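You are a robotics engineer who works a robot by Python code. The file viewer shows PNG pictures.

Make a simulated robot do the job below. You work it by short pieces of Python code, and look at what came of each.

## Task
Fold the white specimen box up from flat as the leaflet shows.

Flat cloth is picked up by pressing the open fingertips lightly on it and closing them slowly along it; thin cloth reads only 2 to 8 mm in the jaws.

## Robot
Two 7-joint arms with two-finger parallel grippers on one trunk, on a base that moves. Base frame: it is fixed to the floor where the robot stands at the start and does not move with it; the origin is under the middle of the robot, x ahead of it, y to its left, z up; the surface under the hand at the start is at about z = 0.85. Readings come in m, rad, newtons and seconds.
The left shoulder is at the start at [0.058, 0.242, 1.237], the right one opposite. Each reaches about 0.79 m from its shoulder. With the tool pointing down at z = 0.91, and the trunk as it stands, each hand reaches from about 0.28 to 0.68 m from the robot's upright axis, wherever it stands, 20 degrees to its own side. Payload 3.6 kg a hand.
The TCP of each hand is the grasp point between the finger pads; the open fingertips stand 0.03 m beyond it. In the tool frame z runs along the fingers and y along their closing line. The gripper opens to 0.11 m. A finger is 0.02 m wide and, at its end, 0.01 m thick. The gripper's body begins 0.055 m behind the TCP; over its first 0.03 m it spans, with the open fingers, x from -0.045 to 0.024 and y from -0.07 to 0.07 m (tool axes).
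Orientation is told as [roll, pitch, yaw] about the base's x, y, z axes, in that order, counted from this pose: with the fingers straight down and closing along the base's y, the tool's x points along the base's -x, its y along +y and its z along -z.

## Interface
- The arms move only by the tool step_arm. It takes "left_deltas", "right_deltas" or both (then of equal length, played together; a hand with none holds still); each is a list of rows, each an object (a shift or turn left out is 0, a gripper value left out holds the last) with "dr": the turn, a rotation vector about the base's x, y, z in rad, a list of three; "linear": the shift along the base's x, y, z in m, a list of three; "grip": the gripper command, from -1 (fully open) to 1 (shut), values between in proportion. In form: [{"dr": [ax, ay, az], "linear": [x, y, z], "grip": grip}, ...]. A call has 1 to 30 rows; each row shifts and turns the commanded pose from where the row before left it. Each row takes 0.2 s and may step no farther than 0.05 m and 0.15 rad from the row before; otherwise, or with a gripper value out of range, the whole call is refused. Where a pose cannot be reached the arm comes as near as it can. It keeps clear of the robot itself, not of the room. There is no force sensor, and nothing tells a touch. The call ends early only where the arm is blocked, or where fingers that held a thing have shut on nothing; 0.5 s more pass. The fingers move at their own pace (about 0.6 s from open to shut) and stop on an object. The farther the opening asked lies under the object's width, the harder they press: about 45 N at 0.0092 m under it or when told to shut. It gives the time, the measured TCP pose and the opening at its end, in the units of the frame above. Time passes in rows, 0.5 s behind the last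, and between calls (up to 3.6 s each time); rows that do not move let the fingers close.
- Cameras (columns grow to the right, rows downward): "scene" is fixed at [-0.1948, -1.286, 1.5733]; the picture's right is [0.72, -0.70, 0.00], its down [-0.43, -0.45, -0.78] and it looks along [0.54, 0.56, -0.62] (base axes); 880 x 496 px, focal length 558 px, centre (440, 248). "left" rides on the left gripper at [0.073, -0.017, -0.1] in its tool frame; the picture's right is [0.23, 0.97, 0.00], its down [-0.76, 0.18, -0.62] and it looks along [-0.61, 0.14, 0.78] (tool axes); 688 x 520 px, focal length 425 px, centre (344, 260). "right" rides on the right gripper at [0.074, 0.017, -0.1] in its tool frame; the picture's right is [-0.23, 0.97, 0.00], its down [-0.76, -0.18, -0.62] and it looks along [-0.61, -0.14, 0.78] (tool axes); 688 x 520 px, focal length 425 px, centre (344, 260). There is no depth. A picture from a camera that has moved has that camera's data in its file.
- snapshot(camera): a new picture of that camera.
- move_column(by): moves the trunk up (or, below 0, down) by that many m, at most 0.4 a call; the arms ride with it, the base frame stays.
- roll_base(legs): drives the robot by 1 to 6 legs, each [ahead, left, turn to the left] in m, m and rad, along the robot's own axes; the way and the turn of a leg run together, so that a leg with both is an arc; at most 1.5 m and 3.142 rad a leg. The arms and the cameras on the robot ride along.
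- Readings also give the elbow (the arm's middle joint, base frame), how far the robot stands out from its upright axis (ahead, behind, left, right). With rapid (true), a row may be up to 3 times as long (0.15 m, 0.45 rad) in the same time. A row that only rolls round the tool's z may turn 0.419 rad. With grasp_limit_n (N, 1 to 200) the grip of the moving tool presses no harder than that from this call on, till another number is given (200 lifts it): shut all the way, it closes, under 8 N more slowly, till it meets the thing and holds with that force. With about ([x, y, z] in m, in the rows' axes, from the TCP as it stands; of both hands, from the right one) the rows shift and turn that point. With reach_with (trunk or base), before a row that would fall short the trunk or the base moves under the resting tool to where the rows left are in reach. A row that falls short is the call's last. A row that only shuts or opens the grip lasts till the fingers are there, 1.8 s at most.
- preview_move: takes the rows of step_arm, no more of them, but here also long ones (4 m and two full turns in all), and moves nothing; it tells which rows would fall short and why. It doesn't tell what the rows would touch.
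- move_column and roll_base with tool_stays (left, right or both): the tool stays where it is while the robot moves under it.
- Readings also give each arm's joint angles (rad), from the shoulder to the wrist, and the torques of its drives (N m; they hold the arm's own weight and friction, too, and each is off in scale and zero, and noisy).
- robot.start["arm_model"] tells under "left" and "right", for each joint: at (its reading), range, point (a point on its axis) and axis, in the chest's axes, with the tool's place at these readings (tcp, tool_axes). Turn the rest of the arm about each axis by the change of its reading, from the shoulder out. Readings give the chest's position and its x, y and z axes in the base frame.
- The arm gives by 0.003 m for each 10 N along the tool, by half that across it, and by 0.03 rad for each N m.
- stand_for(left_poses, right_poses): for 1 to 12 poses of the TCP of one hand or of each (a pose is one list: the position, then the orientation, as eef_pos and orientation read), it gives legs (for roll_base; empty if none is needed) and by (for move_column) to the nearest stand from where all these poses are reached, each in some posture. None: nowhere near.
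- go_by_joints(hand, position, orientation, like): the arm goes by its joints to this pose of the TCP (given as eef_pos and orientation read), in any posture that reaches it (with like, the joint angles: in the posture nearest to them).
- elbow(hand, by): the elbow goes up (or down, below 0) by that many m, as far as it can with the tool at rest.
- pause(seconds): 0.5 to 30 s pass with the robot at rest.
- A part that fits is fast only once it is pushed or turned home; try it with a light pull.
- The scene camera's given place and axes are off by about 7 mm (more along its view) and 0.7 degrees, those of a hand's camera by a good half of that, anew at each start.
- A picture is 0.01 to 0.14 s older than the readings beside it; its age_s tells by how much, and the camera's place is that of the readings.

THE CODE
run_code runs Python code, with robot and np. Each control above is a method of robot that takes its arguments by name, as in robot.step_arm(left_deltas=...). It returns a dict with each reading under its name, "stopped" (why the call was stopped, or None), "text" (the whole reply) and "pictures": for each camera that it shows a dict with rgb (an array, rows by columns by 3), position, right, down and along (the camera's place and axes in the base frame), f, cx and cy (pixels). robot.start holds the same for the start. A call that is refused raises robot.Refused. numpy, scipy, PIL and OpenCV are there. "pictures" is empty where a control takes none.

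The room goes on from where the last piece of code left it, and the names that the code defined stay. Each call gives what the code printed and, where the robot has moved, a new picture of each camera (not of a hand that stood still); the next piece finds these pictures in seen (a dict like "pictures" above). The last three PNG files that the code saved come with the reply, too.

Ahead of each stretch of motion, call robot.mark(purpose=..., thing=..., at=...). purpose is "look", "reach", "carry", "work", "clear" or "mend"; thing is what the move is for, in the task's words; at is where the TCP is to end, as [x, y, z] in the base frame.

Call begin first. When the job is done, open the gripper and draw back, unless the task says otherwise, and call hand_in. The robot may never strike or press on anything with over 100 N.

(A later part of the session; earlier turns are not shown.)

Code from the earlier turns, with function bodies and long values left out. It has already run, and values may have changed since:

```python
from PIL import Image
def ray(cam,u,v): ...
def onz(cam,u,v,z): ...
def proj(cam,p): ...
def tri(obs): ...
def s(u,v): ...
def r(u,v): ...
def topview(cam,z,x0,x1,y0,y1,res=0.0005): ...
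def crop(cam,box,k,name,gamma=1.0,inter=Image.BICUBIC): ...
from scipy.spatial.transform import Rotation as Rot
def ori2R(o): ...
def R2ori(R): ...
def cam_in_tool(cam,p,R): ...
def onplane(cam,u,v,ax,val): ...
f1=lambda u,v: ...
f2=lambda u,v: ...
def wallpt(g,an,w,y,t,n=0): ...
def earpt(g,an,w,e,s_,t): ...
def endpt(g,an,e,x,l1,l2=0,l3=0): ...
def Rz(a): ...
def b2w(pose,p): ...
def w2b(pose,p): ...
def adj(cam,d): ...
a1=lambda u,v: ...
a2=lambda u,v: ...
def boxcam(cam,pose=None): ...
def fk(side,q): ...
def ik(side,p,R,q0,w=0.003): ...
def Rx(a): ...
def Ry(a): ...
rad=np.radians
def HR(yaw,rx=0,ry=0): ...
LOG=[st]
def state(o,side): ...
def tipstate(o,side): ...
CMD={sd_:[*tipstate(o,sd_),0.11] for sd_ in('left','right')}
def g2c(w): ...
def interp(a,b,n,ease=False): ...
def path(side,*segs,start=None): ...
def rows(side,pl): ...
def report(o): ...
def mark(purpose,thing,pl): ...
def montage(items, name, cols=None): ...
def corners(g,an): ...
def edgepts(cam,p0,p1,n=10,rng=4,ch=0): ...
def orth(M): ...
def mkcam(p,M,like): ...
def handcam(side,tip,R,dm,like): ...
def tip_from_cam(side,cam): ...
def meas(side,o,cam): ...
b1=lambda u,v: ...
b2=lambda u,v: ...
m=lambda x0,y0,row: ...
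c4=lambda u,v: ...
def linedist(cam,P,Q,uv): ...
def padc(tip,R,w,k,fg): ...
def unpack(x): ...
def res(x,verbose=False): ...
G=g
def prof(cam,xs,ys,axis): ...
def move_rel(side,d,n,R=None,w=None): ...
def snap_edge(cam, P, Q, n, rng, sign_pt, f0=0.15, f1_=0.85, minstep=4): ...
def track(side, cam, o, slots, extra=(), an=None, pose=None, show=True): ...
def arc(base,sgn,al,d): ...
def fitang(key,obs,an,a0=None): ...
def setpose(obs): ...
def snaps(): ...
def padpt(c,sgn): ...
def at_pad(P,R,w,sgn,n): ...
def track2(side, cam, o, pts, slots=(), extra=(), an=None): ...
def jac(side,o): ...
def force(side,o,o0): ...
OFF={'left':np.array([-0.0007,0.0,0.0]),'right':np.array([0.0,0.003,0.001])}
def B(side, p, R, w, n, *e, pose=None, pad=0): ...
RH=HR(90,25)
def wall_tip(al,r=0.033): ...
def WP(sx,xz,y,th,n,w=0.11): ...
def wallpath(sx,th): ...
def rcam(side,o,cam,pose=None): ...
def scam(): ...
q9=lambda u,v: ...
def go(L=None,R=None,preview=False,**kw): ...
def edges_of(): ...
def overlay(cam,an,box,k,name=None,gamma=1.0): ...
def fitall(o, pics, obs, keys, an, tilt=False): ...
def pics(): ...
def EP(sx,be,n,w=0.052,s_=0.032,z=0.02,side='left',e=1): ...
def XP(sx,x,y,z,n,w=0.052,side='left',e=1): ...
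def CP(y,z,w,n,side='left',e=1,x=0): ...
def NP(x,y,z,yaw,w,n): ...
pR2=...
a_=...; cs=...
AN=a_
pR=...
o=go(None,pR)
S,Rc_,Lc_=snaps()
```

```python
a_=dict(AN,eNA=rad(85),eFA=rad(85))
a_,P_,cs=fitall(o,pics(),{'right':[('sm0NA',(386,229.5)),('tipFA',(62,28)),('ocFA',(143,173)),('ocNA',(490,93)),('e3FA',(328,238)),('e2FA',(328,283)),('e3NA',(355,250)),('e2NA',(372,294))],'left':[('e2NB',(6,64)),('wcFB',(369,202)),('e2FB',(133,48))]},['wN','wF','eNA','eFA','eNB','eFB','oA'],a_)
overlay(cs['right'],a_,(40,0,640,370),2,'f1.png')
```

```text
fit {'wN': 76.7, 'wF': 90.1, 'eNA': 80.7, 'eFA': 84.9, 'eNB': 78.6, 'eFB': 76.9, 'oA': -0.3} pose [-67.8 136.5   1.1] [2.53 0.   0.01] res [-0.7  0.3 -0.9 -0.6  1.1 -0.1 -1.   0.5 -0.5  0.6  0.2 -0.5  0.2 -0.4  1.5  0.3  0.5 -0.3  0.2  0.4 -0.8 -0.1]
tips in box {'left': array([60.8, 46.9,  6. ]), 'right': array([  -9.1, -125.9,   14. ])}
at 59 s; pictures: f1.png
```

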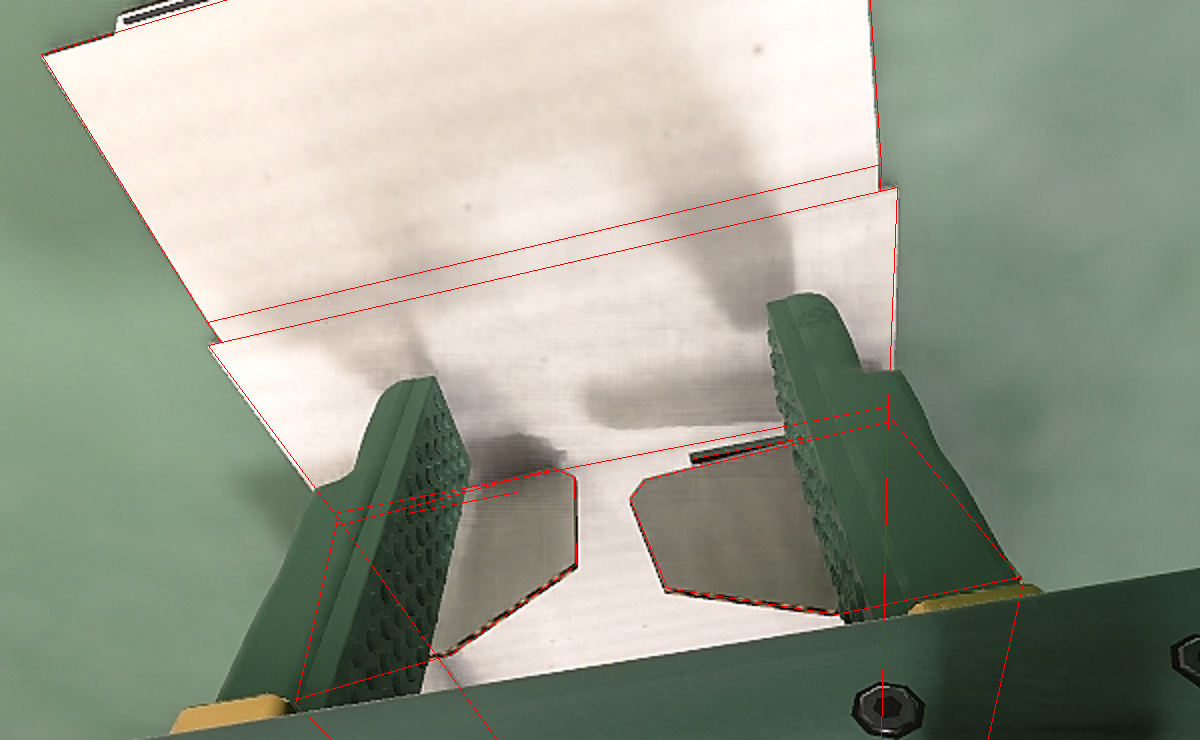

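```python
AN=a_;POSE=np.array([-0.068,0.1367,0.0011,rad(2.5)])
RV=HR(90,5)
pR=path('right',B('right',(-0.045,-0.126,0.024),HR(90,8),0.025,1),B('right',(-0.082,-0.118,0.031),RV,0.0,1),B('right',(-0.089,-0.10,0.033),RV,0.0,1),B('right',(-0.086,-0.086,0.033),RV,0.0,1),B('right',(-0.0705,-0.086,0.033),RV,0.0,2))
mark('mend','white specimen box: near long wall',pR)
o=go(None,pR);print(force('right',o,LOG[-2]));Image.fromarray(robot.snapshot(camera='right')['pictures']['right']['rgb']).save('f1.png')
def FP(side,u,z,th,w,n,ref='corner',x=0.0):
    # flap work: u inward from the end crease; ref = inner finger's back corner, or the outer pad's edge
    e=-1 if side=='right' else 1;R=HR(0,-e*th);p=np.array([x,e*(G['b']-u/1000),z/1000])
    off={'corner':-e*(w/2+0.008),'outer':e*w/2,'inner':-e*w/2,'mid':0}[ref]
    return B(side,p-R@np.array([0,off,0]),R,w,n)
LHOLD=[v.copy() if hasattr(v,'copy') else v for v in CMD['left']]
def tilted(deg,n):
    c=b2w(POSE,[0,0.077,-0.0015]);Q=Rz(POSE[3])@Rx(rad(-deg))@Rz(-POSE[3]);return(c+Q@(LHOLD[0]-c),Q@LHOLD[1],None,n)
goal=FP('right',-108,16,45,0.0,1);R1_=CMD['right'][1];rv=Rot.from_matrix(goal[1]@R1_.T).as_rotvec()
def bez(P,t): 
    P=[np.array(p) for p in P]
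    while len(P)>1: P=[a+(b-a)*t for a,b in zip(P,P[1:])]
    return P[0]
ctrl=[CMD['right'][0],B('right',(-0.115,-0.10,0.04),RV,0,1)[0],B('right',(-0.06,-0.22,0.035),RV,0,1)[0],goal[0]]
pR=[[bez(ctrl,i/13),Rot.from_rotvec(rv*i/13).as_matrix()@R1_,0.0] for i in range(1,14)]
pL=path('left',tilted(0,11),tilted(5.8,3))
mark('reach','white specimen box: right end flap',pR)
o=go(pL,pR);S,Rc_,Lc_=snaps();crop(S,(335,150,475,290),7,'f3.png',1.5)
```

```text
t 61.0 stopped None
left tip [ -9.  185.6   6.6] err [-1.1  2.7 -0.7] roterr deg [0.38 0.24 0.1 ] open 0.0011 q [ 1.18  0.68 -1.34  1.48  1.82 -1.5  -0.35] tq [13.73, 2.17, 5.55, 2.23, 0.07, 0.1, 0.06]
right tip [-135.1   46.    33.8] err [-0.7  1.1  0.5] roterr deg [ 0.16 -0.05  0.  ] open 0.0 q [ 0.85  0.05 -1.08  1.7   1.66 -2.39  0.55] tq [14.06, -6.49, 4.35, 3.3, -0.11, 0.2, -0.07]
[-2.5 -3.9  3.1]
t 64.8 stopped None
left tip [-10.8 186.8   9.3] err [-2.9  3.  -1.4] roterr deg [0.38 0.5  0.03] open 0.0011 q [ 1.13  0.72 -1.29  1.48  1.87 -1.43 -0.46] tq [13.5, 3.31, 5.98, 2.69, 0.2, 0.28, 0.09]
right tip [-59.7 -74.   11.2] err [-1.1  1.4  0.5] roterr deg [-0.25 -0.01 -0.06] open 0.0 q [ 0.52  0.36 -0.44  1.58  1.76 -1.78  0.99] tq [14.17, 2.1, 3.07, 4.09, 0.54, 0.63, -0.01]
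at 65 s; pictures: scene, right, left, f1.png, f3.png
```

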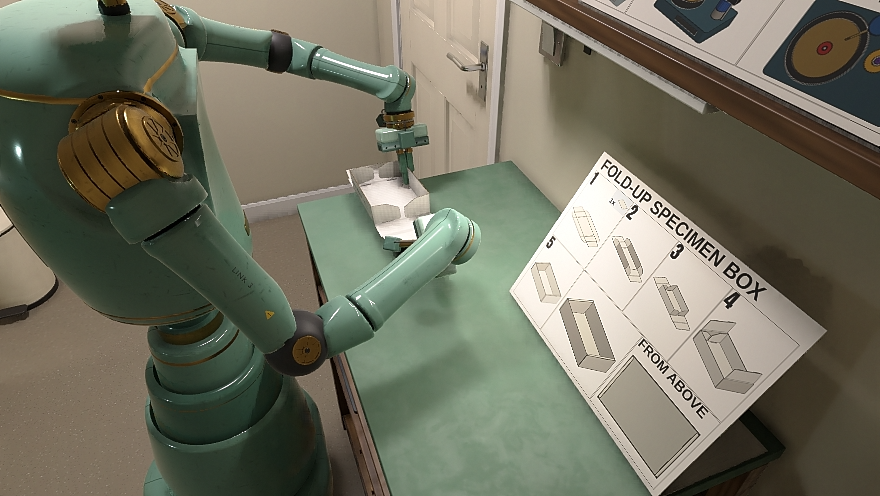

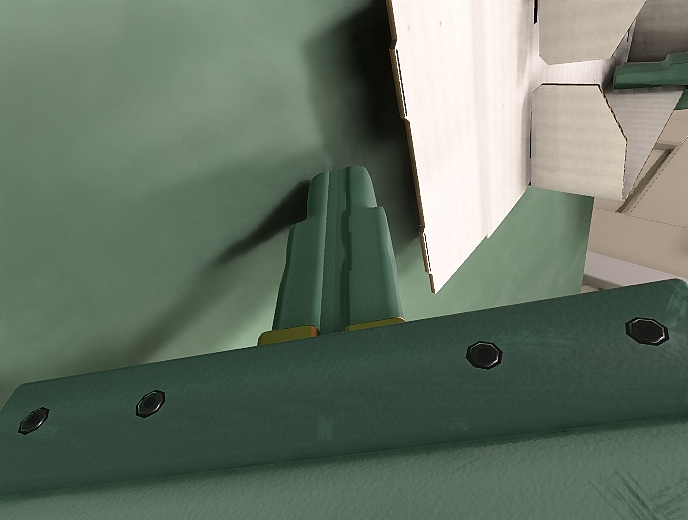

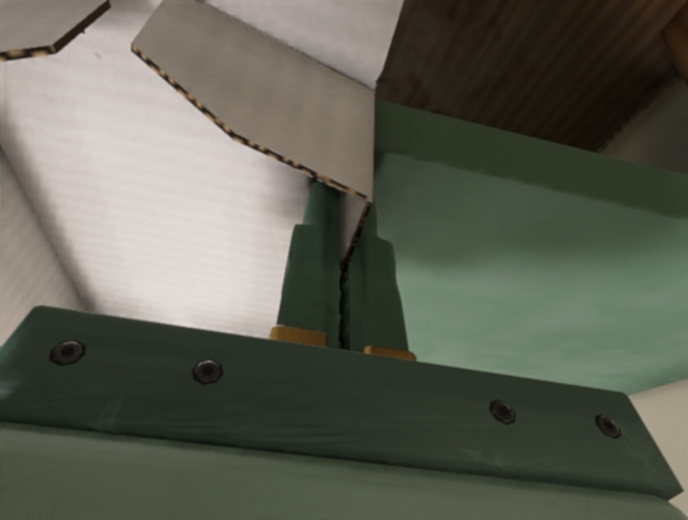

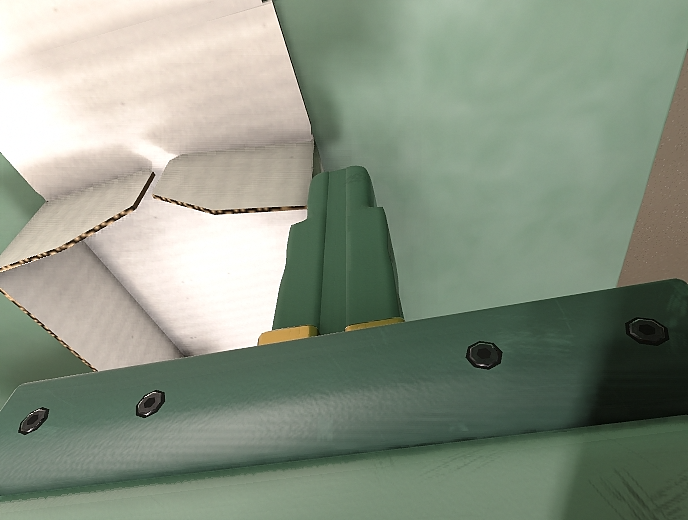

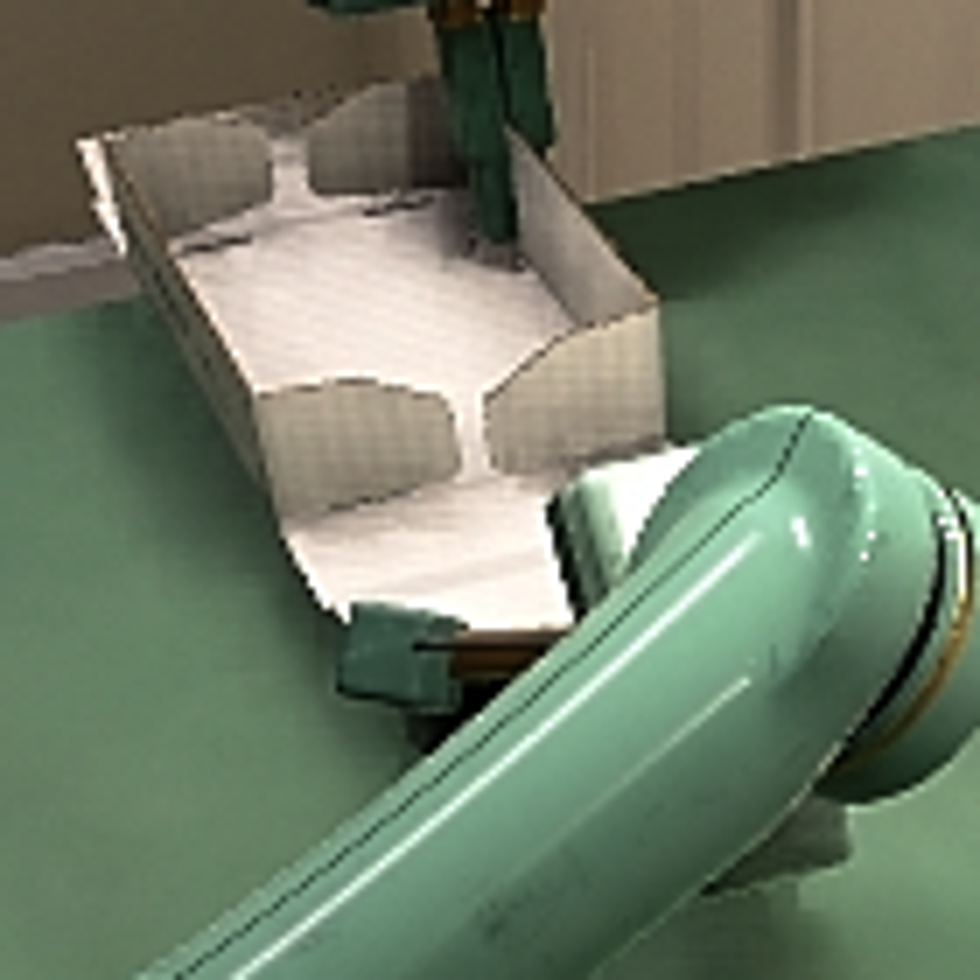

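```python
q7=lambda u,v:(335+u/7,150+v/7)
a_=dict(AN,wN=rad(87))
a_,P_,cs=fitall(o,pics(),{'right':[('tipFA',(436,293)),(('tipNA','tipFA'),[(391,3),(414,160)]),('ocFA',(488,238)),('e3FA',(600,85)),('e2FA',(626,140)),('e2NA',(612,57))],
 'scene':[('wcNA',q7(255,396)),('wcFA',q7(658,300)),('wcNB',q7(102,142)),('sm0NB',q7(252,238)),('sm0FB',q7(365,213)),('e2NA',q7(450,402)),('e2FA',q7(484,400)),('rootNA',q7(280,530))],'left':[('e2NB',(53,48)),('wcFB',(369,202)),('e2FB',(133,48))]},['wN','wF','eNA','eFA','eNB','eFB','oA'],a_,tilt=True)
cr=rcam('right',o,Rc_);print('tip far corner, level frame',onplane(cr,436,293,0,0.0563))
overlay(cs['right'],a_,(300,0,688,330),3,'f1.png')
```

```text
fit {'wN': 93.0, 'wF': 71.9, 'eNA': 93.5, 'eFA': 76.8, 'eNB': 78.4, 'eFB': 62.5, 'oA': -1.6} pose [-77.2 131.1   9.9] [ 3.03 -6.49  1.18] res [ -3.7   2.2   2.   -0.1  -0.1  -0.5 -14.3  14.2  13.1 -14.5  -2.9  -1.8  -0.2  -1.5   5.5   1.7  -0.4  -0.1  -4.3   2.9  -4.8   3.6  -2.5   1.2
   6.5  -7.7  -3.6   0.6  -1.2   0.6   4.6   1.   -1.   -0.4]
tips in box {'left': array([72.7, 53.8,  9.8]), 'right': array([   4.6, -206.2,  -25. ])}
tip far corner, level frame [ 0.0563 -0.1893  0.0269]
at 65 s; pictures: f1.png
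```

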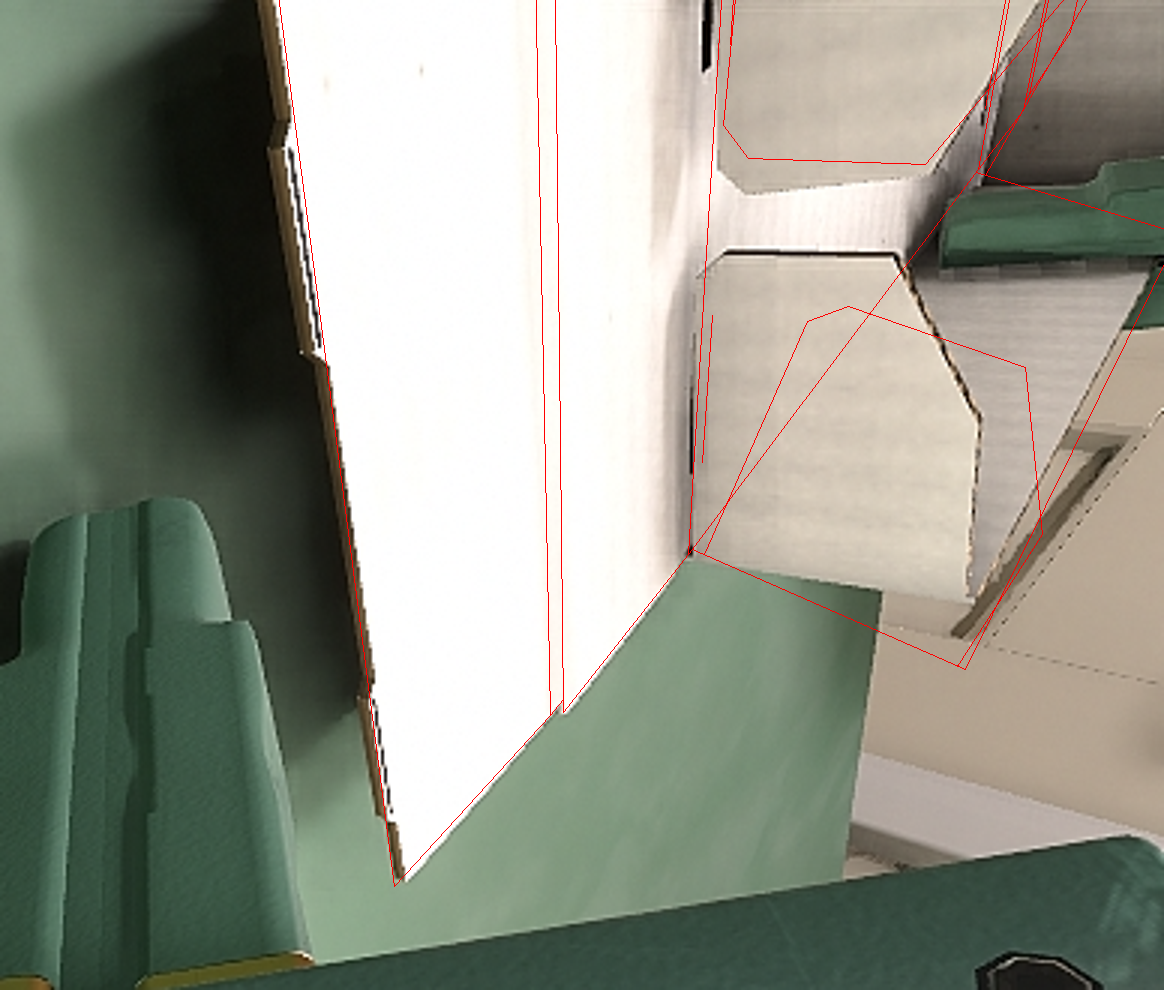

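```python
a_=dict(AN,wN=rad(87))
a_,P_,cs=fitall(o,pics(),{'right':[('tipFA',(435.5,293.5)),(('tipNA','tipFA'),[(392,3),(414.5,160)]),('ocFA',(488,238)),('e2FA',(599,85)),('e1FA',(626,140)),('e2NA',(611,57)),('e3NA',(548,64)),('e3FA',(541,85)),('wcFA',(625,200))],
 'scene':[('wcNA',q7(255,396)),('wcFA',q7(658,300)),('wcNB',q7(102,142)),('sm0NB',q7(252,238)),('sm0FB',q7(365,213)),('e2NA',q7(450,402)),('e2FA',q7(484,400)),('rootNA',q7(280,530))],'left':[('e2NB',(53,48)),('wcFB',(369,202)),('e2FB',(133,48))]},['wN','wF','eNA','eFA','eNB','eFB','oA'],a_,tilt=True)
```

```text
fit {'wN': 84.7, 'wF': 89.1, 'eNA': 80.9, 'eFA': 85.1, 'eNB': 78.4, 'eFB': 76.8, 'oA': 0.5} pose [-69.1 137.3   7.9] [ 2.48 -5.86 -0.45] res [-0.1  0.6 -0.3  0.6 -0.6 -0.2 -1.1  0.   0.9  0.1 -0.6  0.   0.6  0.6  0.  -0.5  0.  -0.1 -1.6 -0.7 -0.6  0.3 -0.4 -0.5  0.2  0.7 -0.4  1.1 -0.4
 -0.3  0.1 -0.5  0.3 -0.2  0.1 -0.1  0.5  0.3 -0.5 -0. ]
tips in box {'left': array([61.1, 47.2,  6.2]), 'right': array([   0.7, -211.1,  -18.8])}
at 65 s; pictures: none, as the robot has not moved
```

```python
AN=a_;OFF['right']=np.array([-0.0006,0.0018,0.0006]);POSE=np.array([-0.0686,0.1367,0.0011,rad(2.5)])
pR=path('right',FP('right',-86,17,45,0,2),*[FP('right',u,z,th,0,1) for u,z,th in[(-81,27,45),(-72,38,45),(-60,48,44),(-45,53,42),(-30,55,39),(-16,56,37)]])
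pL=path('left',tilted(5.8,3),tilted(0,3))
mark('work','white specimen box: right end wall',pR);ofree=o
o=go(pL,pR);S,Rc_,Lc_=snaps();crop(S,(335,150,475,290),7,'f3.png',1.5);print(force('right',o,ofree))
```

```text
t 66.9 stopped None
left tip [-10.2 184.8   6.5] err [-2.3  2.  -0.8] roterr deg [ 0.31  0.46 -0.14] open 0.0011 q [ 1.17  0.68 -1.34  1.49  1.82 -1.5  -0.35] tq [13.82, 2.58, 6.62, 2.67, 0.24, 0.56, 0.14]
right tip [-64.7  18.7  53.3] err [-1.9  1.9  1.6] roterr deg [-0.27 -0.01 -0.06] open 0.0 q [ 0.68  0.21 -0.66  1.65  1.61 -1.85  1.36] tq [14.68, -3.01, 2.84, 3.67, 0.6, 0.59, 0.03]
[-1.6 -4.6  2. ]
at 67 s; pictures: scene, right, left, f3.png
```

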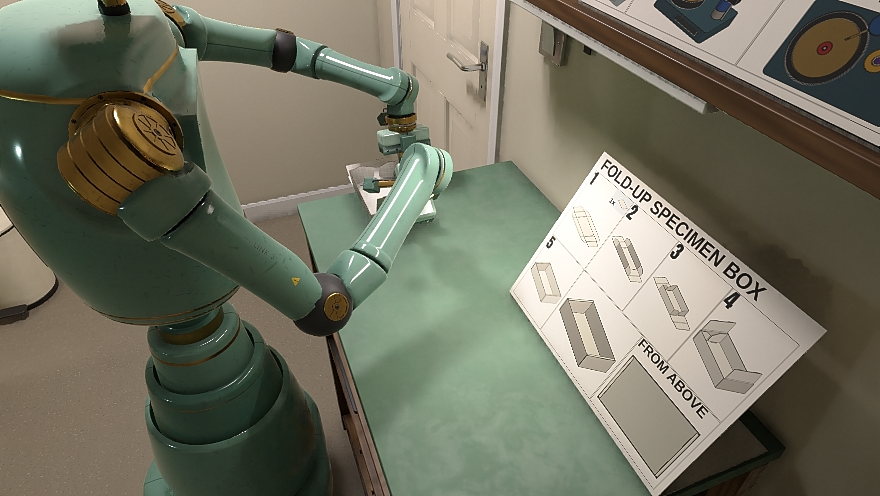

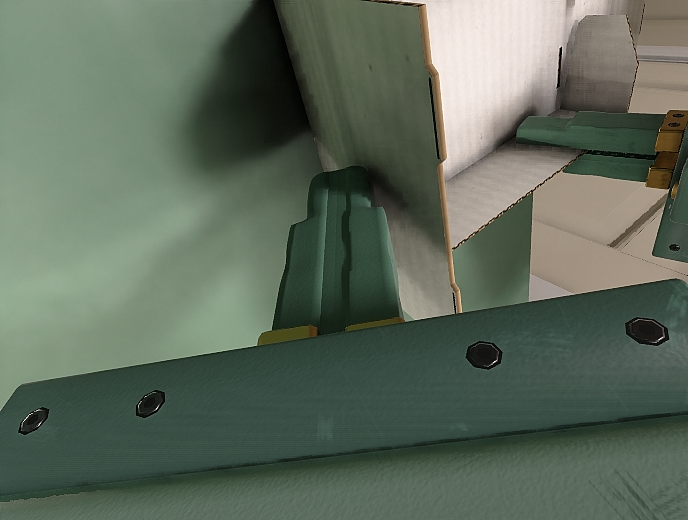

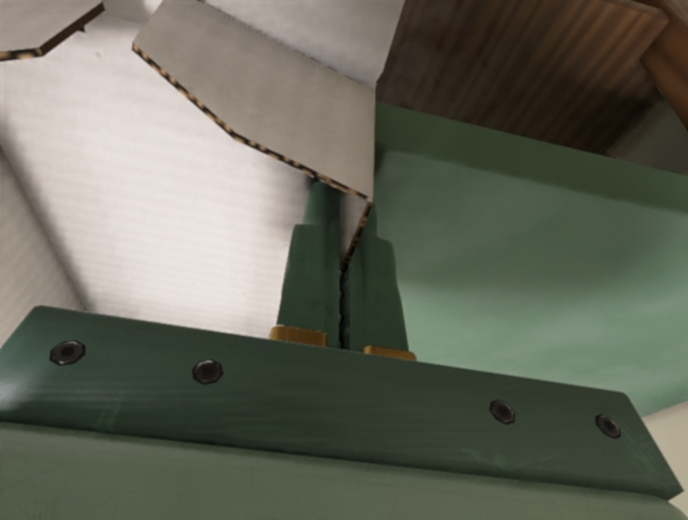

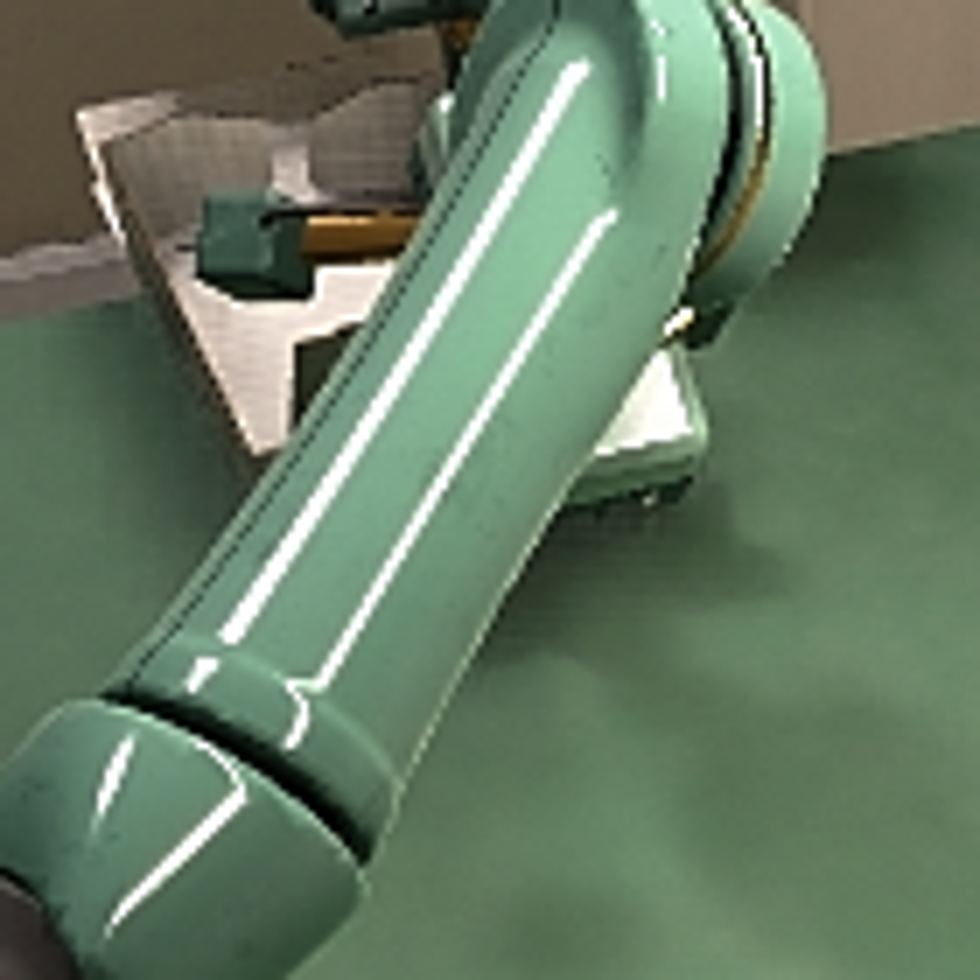

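```python
cr=rcam('right',o,Rc_);p=onplane(cr,426,5,0,-0.0563);print('tip u,z',(p[1]+G['b'])*1000,p[2]*1000)
def OP(side,u,z,th,w,n=1): return FP(side,u,z,th,w/1000,n,'outer')
pR=path('right',OP('right',-12,51,36,0),OP('right',-6,47,36,13),OP('right',-2.5,43,35,24),OP('right',-2,42,28,27),OP('right',-2,41,21,28),OP('right',-2,40,15,28))
mark('work','white specimen box: right inner wall',pR)
o=go(None,pR);S,Rc_,Lc_=snaps();crop(S,(335,150,475,290),7,'f3.png',1.5);print(force('right',o,LOG[-2]))
```

```text
tip u,z -9.391361648968699 88.06284188632446
t 68.5 stopped None
left tip [-10.4 186.1   6.1] err [-2.5  3.3 -1.2] roterr deg [ 0.43  0.46 -0.13] open 0.0011 q [ 1.17  0.68 -1.34  1.48  1.82 -1.5  -0.35] tq [14.85, 1.73, 6.46, 2.86, 0.37, 0.48, 0.21]
right tip [-64.8  52.5  45.5] err [-0.5  1.8  1.3] roterr deg [-0.26 -0.3  -0.01] open 0.0276 q [ 0.89  0.04 -0.92  1.5   1.54 -2.12  1.72] tq [15.47, -4.9, 3.29, 3.16, 0.23, 0.1, -0.01]
[-1.4  0.6 -0.4]
at 69 s; pictures: scene, right, f3.png
```

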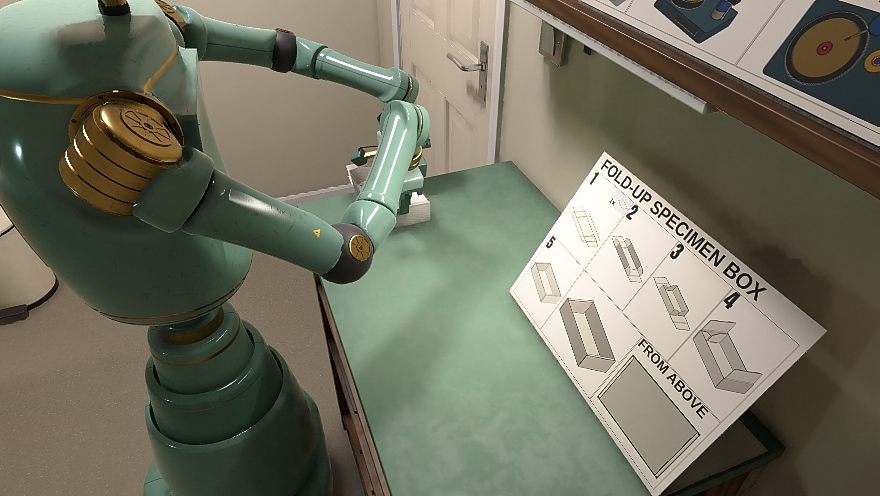

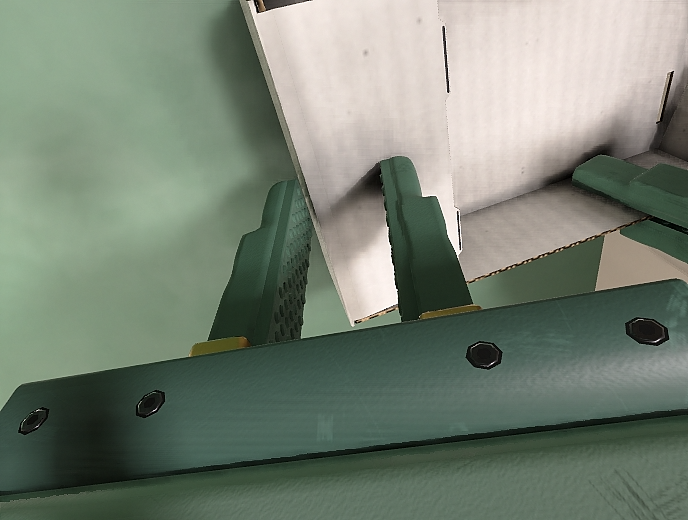

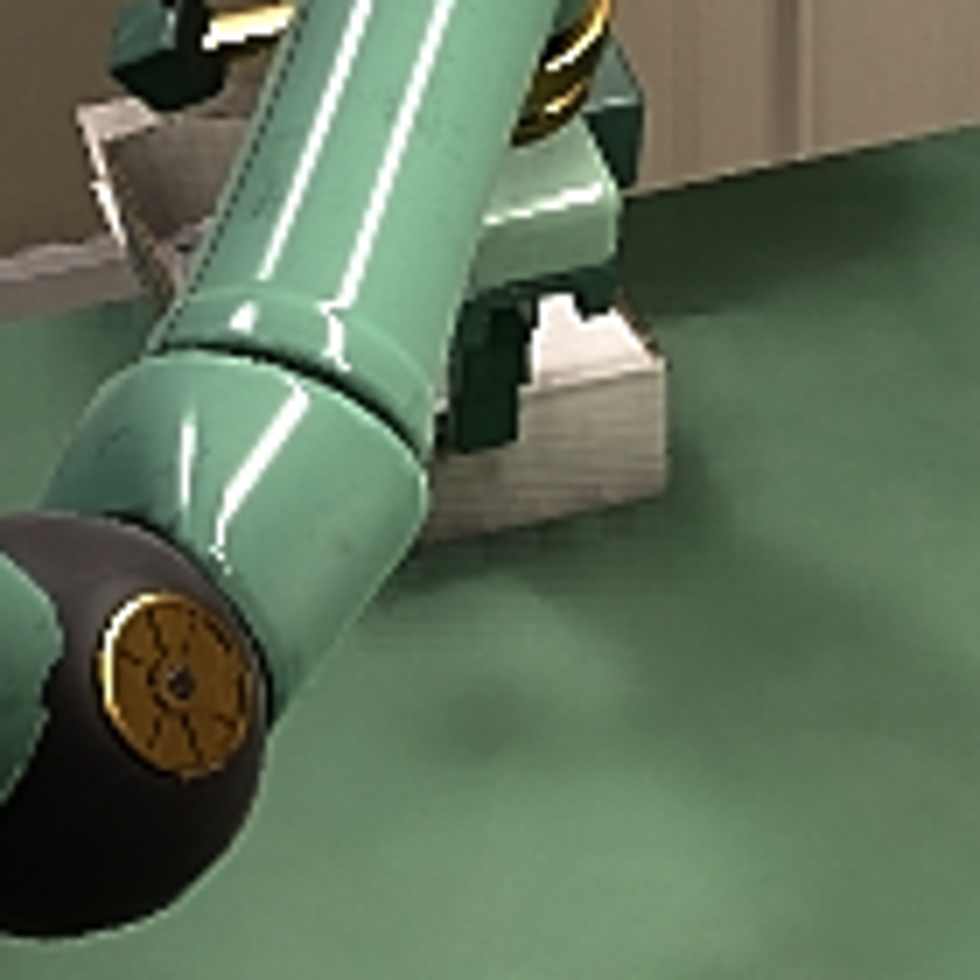

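```python
pR=path('right',OP('right',-2,30,8,31),OP('right',-2,22,2,29),OP('right',-1.5,17,0,22),OP('right',-1.5,15,0,16))
o=go(None,pR);S,Rc_,Lc_=snaps();crop(S,(335,150,475,290),7,'f3.png',1.5);print(force('right',o,LOG[-2]));Image.fromarray(Lc_['rgb']).save('f2.png')
```

```text
t 69.6 stopped None
left tip [-10.6 186.7   4.1] err [-2.7  3.8 -3.2] roterr deg [0.55 0.36 0.18] open 0.0011 q [ 1.17  0.68 -1.34  1.48  1.81 -1.5  -0.35] tq [14.2, 0.94, 6.67, 3.59, 0.68, 0.82, 0.11]
right tip [-63.7  48.4  20.3] err [0.4 2.8 4.8] roterr deg [-0.1  -0.23  0.05] open 0.017 q [ 0.97 -0.06 -1.06  1.31  1.53 -2.25  1.84] tq [11.08, -2.87, 2.42, 1.9, -0.08, -0.17, -0.07]
[-0.3  1.1  7.3]
at 70 s; pictures: scene, right, f3.png, f2.png
```

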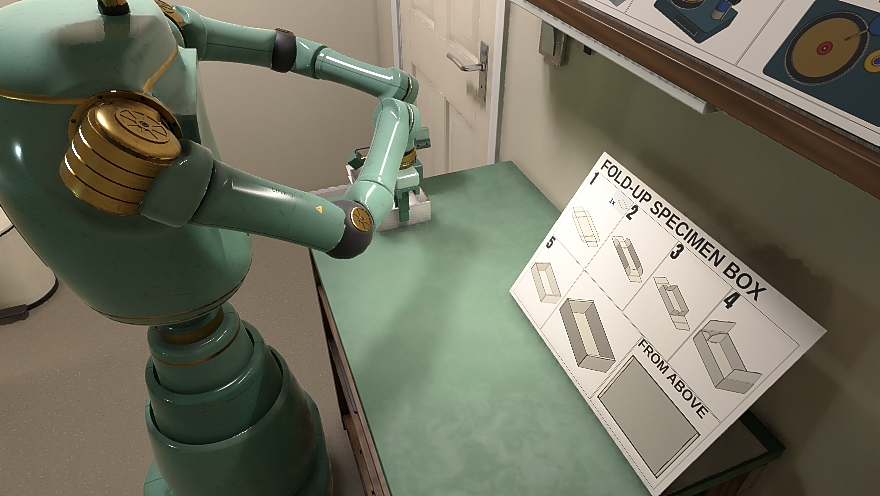

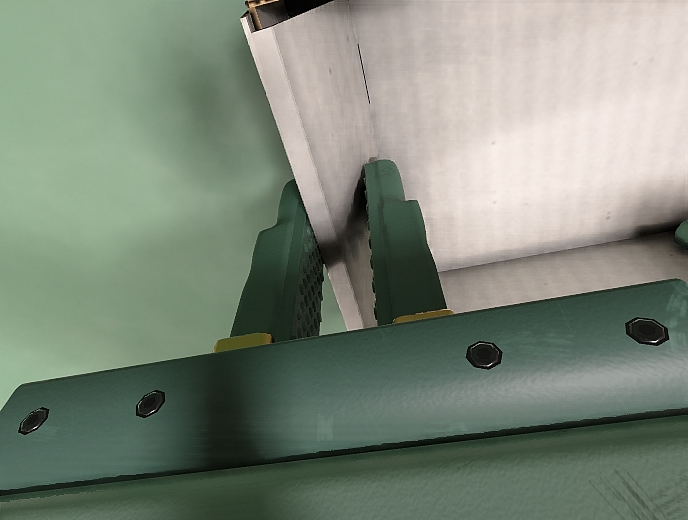

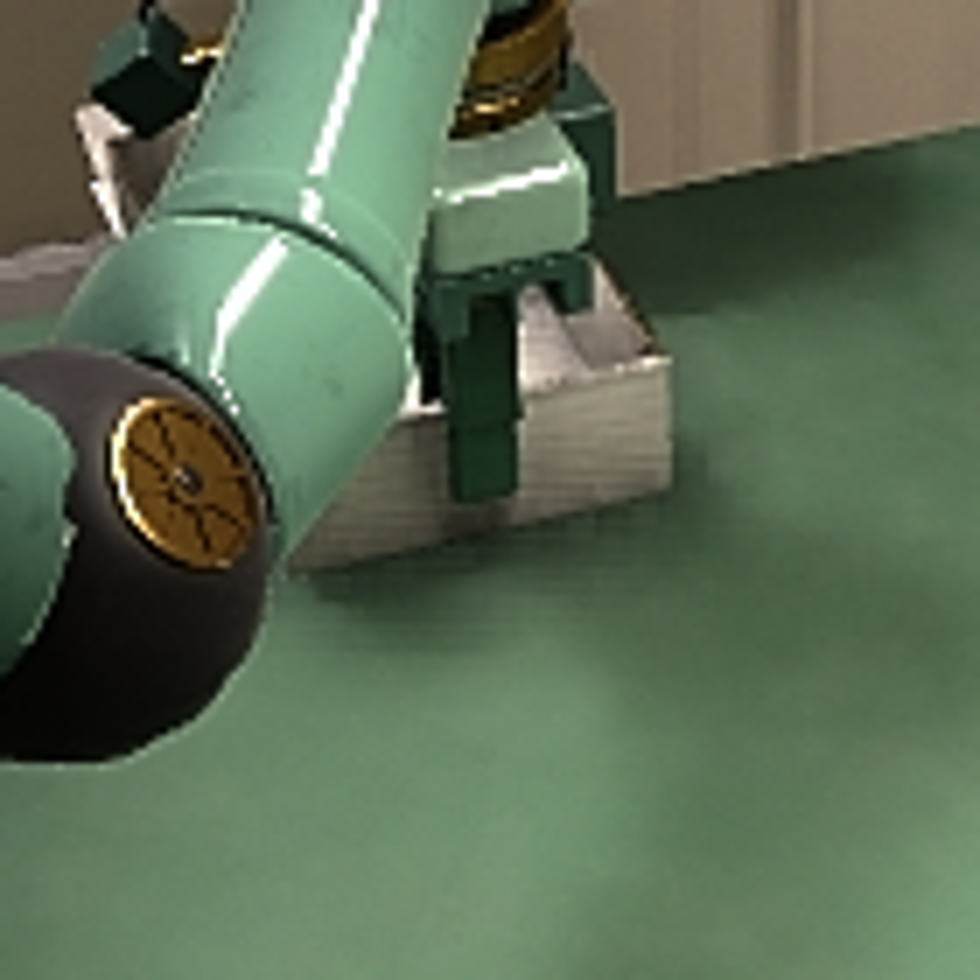

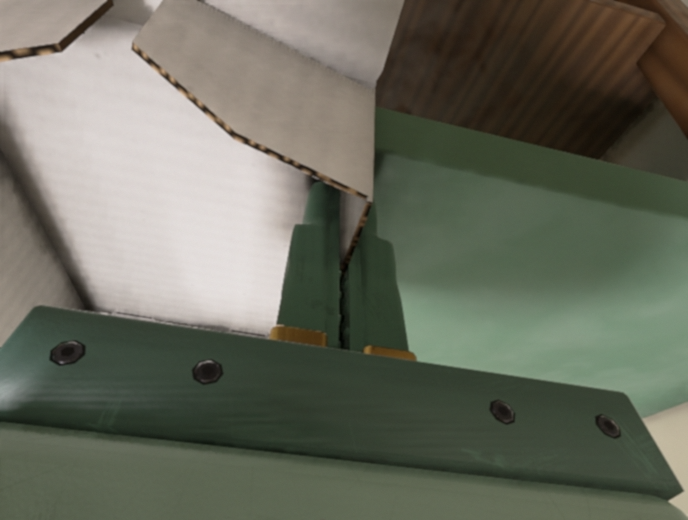

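```python
pR=path('right',OP('right',-1.5,18,0,13),FP('right',2.0,18.5,0,0.007,1,'mid'),FP('right',2.0,18.5,0,0.0,1,'mid'))
o=go(None,pR,grasp_limit_n=25);S,Rc_,Lc_=snaps();crop(S,(335,150,475,290),7,'f3.png',1.5);print(force('right',o,LOG[-3]));Image.fromarray(Lc_['rgb']).save('f2.png');crop(Rc_,(220,0,460,340),4,'f1.png',1.2)
```

```text
t 70.6 stopped None
left tip [-10.3 183.    5.8] err [-2.3  0.2 -1.5] roterr deg [0.25 0.46 0.09] open 0.0011 q [ 1.17  0.68 -1.34  1.49  1.81 -1.49 -0.35] tq [14.94, 3.56, 6.29, 1.86, -0.13, -0.12, 0.08]
right tip [-65.   43.7  21.4] err [-1.1  2.6  2.4] roterr deg [ 0.69 -0.08  0.28] open 0.0126 q [ 0.96 -0.04 -1.05  1.34  1.54 -2.25  1.83] tq [14.87, -3.55, 2.83, 2.06, -0.27, -1.07, 0.05]
[ 1.   5.7 -0.1]
at 71 s; pictures: scene, right, f3.png, f2.png, f1.png
```

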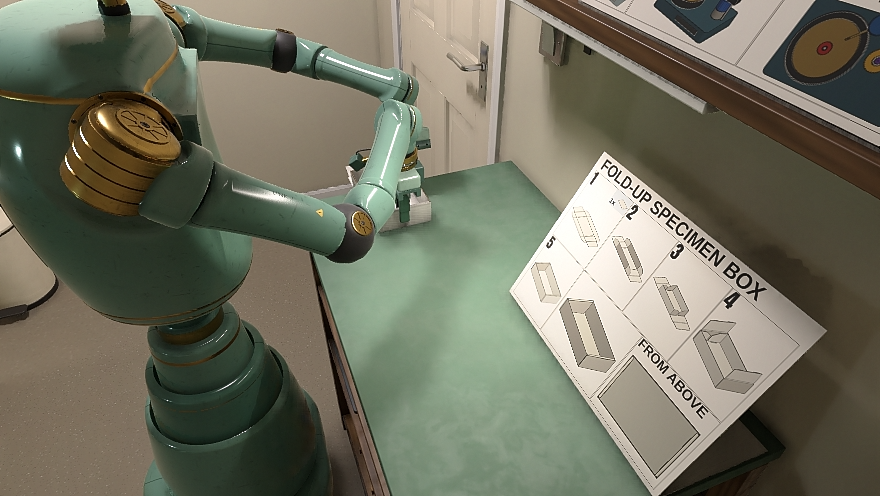

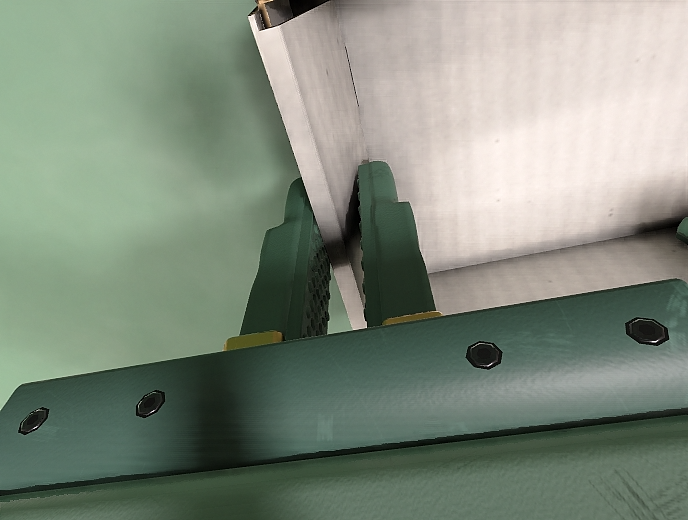

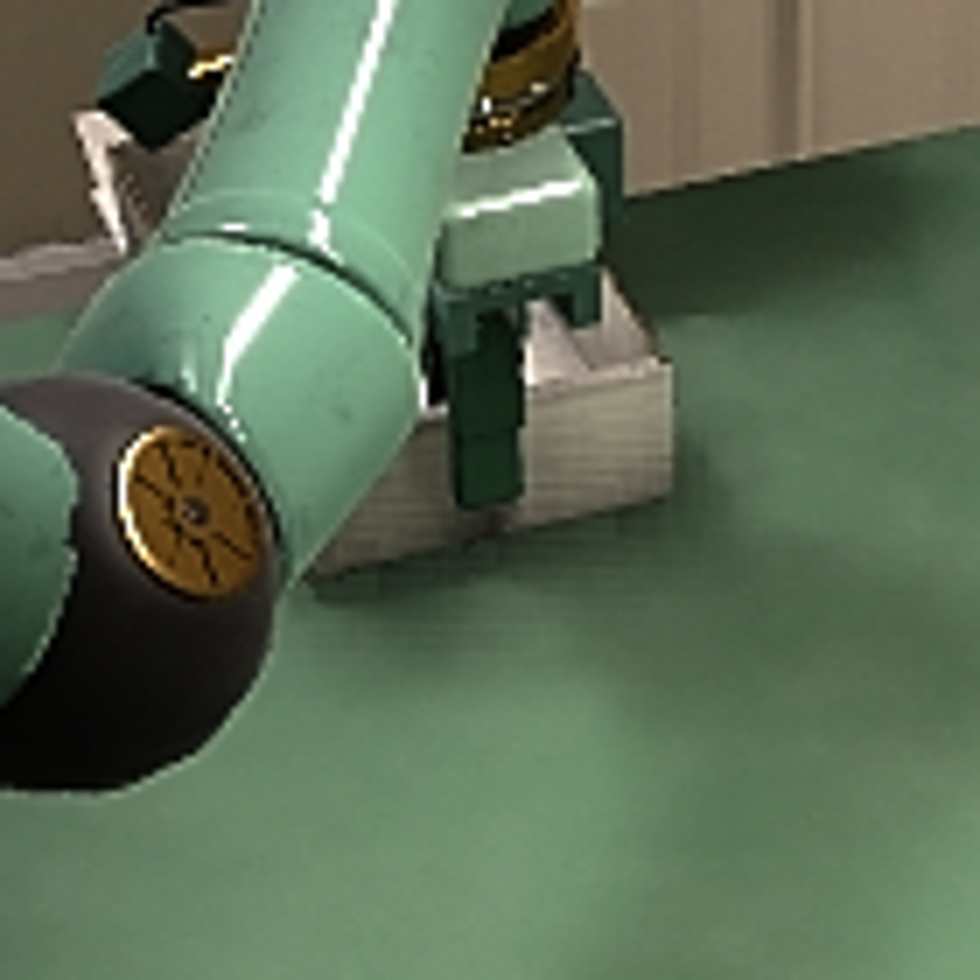

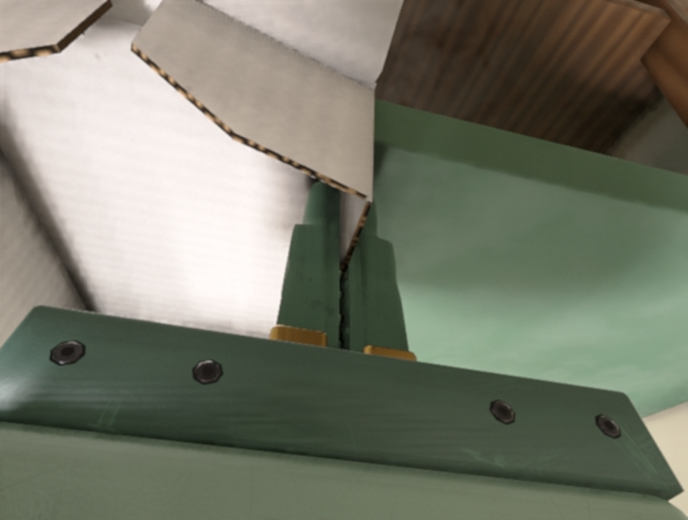

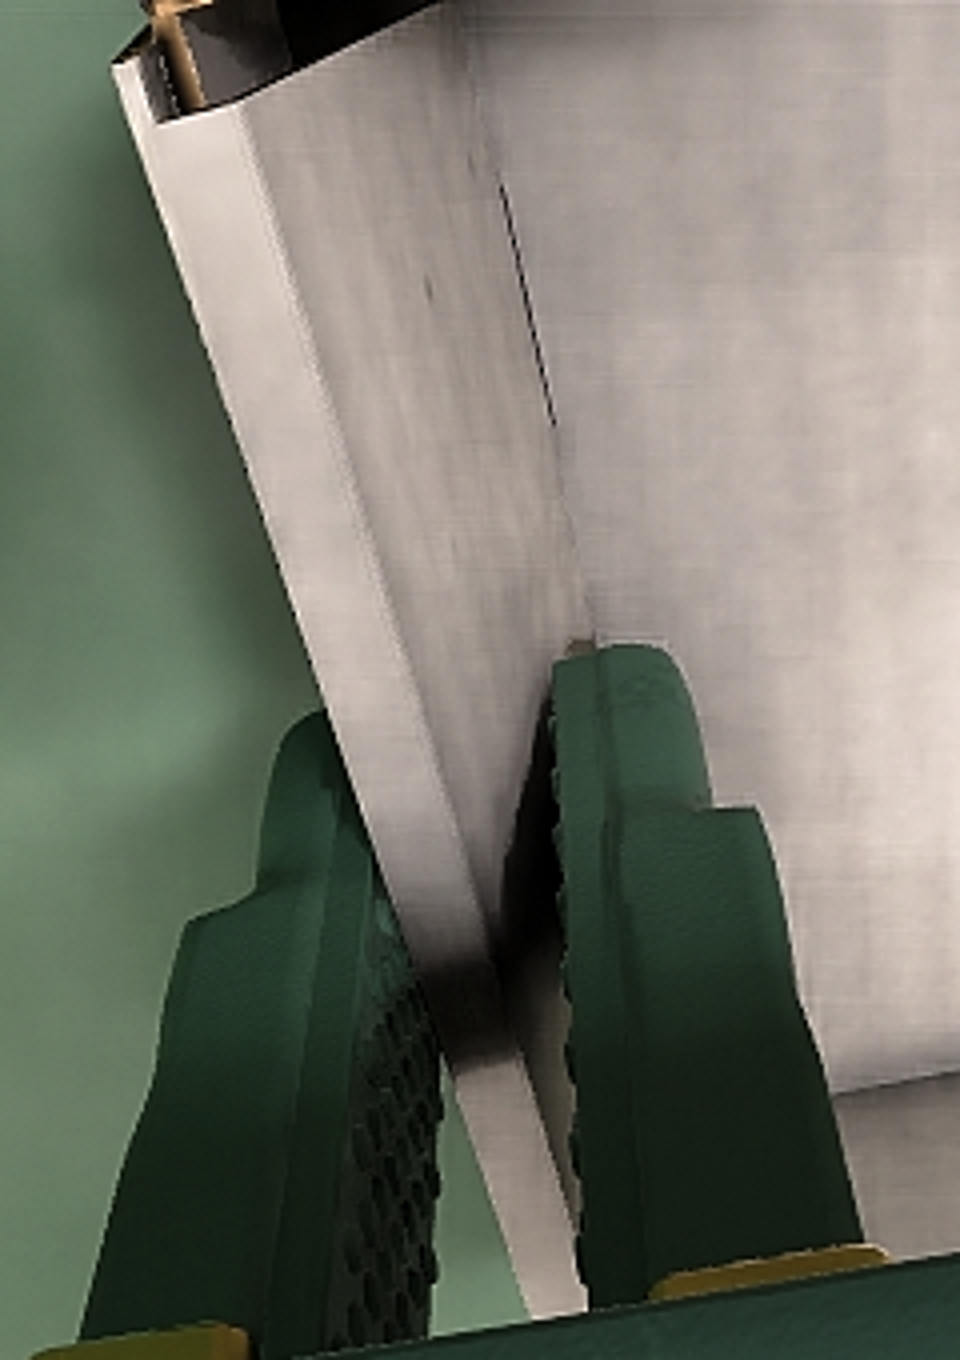

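```python
q4=lambda u,v:(220+u/4,v/4)
pmL,RmL=meas('left',o,Lc_);POSEn=POSE.copy();POSEn[:2]=(pmL-Rz(POSE[3])@[0.061,0.047,0.006])[:2];print(POSEn)
cr=rcam('right',o,Rc_,POSEn);pm,Rm=meas('right',o,Rc_);print('R tip',w2b(POSEn,pm)+[0,G['b'],0],'cam',cr['position']+[0,G['b'],0])
U=np.array([0,G['b'],0])
for n,uv,ax,val in[('bottom edge',q4(575,520),2,0),('bottom edge',q4(485,120),2,0),('tab end',q4(502,187),2,0),('tab end',q4(555,425),2,0),('outer corner',q4(112,64),0,-0.062),('bridge0',q4(158,125),0,-0.0593),('bridge1',q4(243,101),0,-0.0593),('bridge1 z',q4(243,101),2,0.047),('bridge1 z',q4(560,1290),2,0.047),('outer z',q4(112,64),2,0.048),('outer z',q4(535,1315),2,0.048),('ear',q4(195,105),2,0.046),('far crease',(430,274),2,0),('far crease',(640,236),2,0)]:
    print(n,((onplane(cr,*uv,ax,val)+U)*1000).round(1))
crop(Rc_,(240,0,340,60),14,'f1.png',0.6);crop(Rc_,(325,20,385,130),12,'f2.png',1.5)
print(o['text'])
```

```text
[-0.0691  0.1335  0.0011  0.0436]
R tip [0.0003 0.006  0.0202] cam [-0.0734  0.0212  0.1519]
bottom edge [-13.5  16.7   0. ]
bottom edge [-47.3  16.3   0. ]
tab end [-42.2  16.5   0. ]
tab end [-22.4  16.7   0. ]
outer corner [-62.   -2.4  41. ]
bridge0 [-59.3   0.3  47.3]
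bridge1 [-59.3   5.1  47. ]
bridge1 z [-59.3   5.1  47. ]
bridge1 z [36.6  2.8 47. ]
outer z [-62.7  -1.   48. ]
outer z [38.1  0.1 48. ]
ear [-59.6   2.3  46. ]
far crease [61.6 33.1  0. ]
far crease [ 61.8 125.6   0. ]
t: 70.6
left_eef_pos: [0.5276, -0.4191, 0.8844]
left_orientation: [-0.008, -0.257, -1.962]
left_opening: 0.0011
left_joint angles: [1.173, 0.682, -1.342, 1.487, 1.813, -1.494, -0.346]
left_joint torques: [14.94, 3.56, 6.29, 1.86, -0.13, -0.12, 0.08]
left_elbow: [0.424, -0.1151, 1.1178]
right_eef_pos: [0.4156, -0.5292, 0.901]
right_orientation: [0.012, -0.002, -0.39]
right_opening: 0.0126
right_joint angles: [0.962, -0.038, -1.052, 1.337, 1.536, -2.25, 1.834]
right_joint torques: [14.87, -3.55, 2.83, 2.06, -0.27, -1.07, 0.05]
right_elbow: [0.1691, -0.6832, 1.0448]
right joints allow a turn about the tool's z of: [1.222, -4.712]
trunk travel left (down, up): [-0.352, 0.411]
robot x, y, heading: [-0.0145, -0.3685, -0.438]
stands out: [0.567, 0.307, 0.489, 0.304]
chest position: [0.0202, -0.3871, 1.2384]
chest axes: [[0.9007, -0.4215, -0.1053], [0.4239, 0.9057, 0.0], [0.0954, -0.0446, 0.9944]]
at 71 s; pictures: f1.png, f2.png
```

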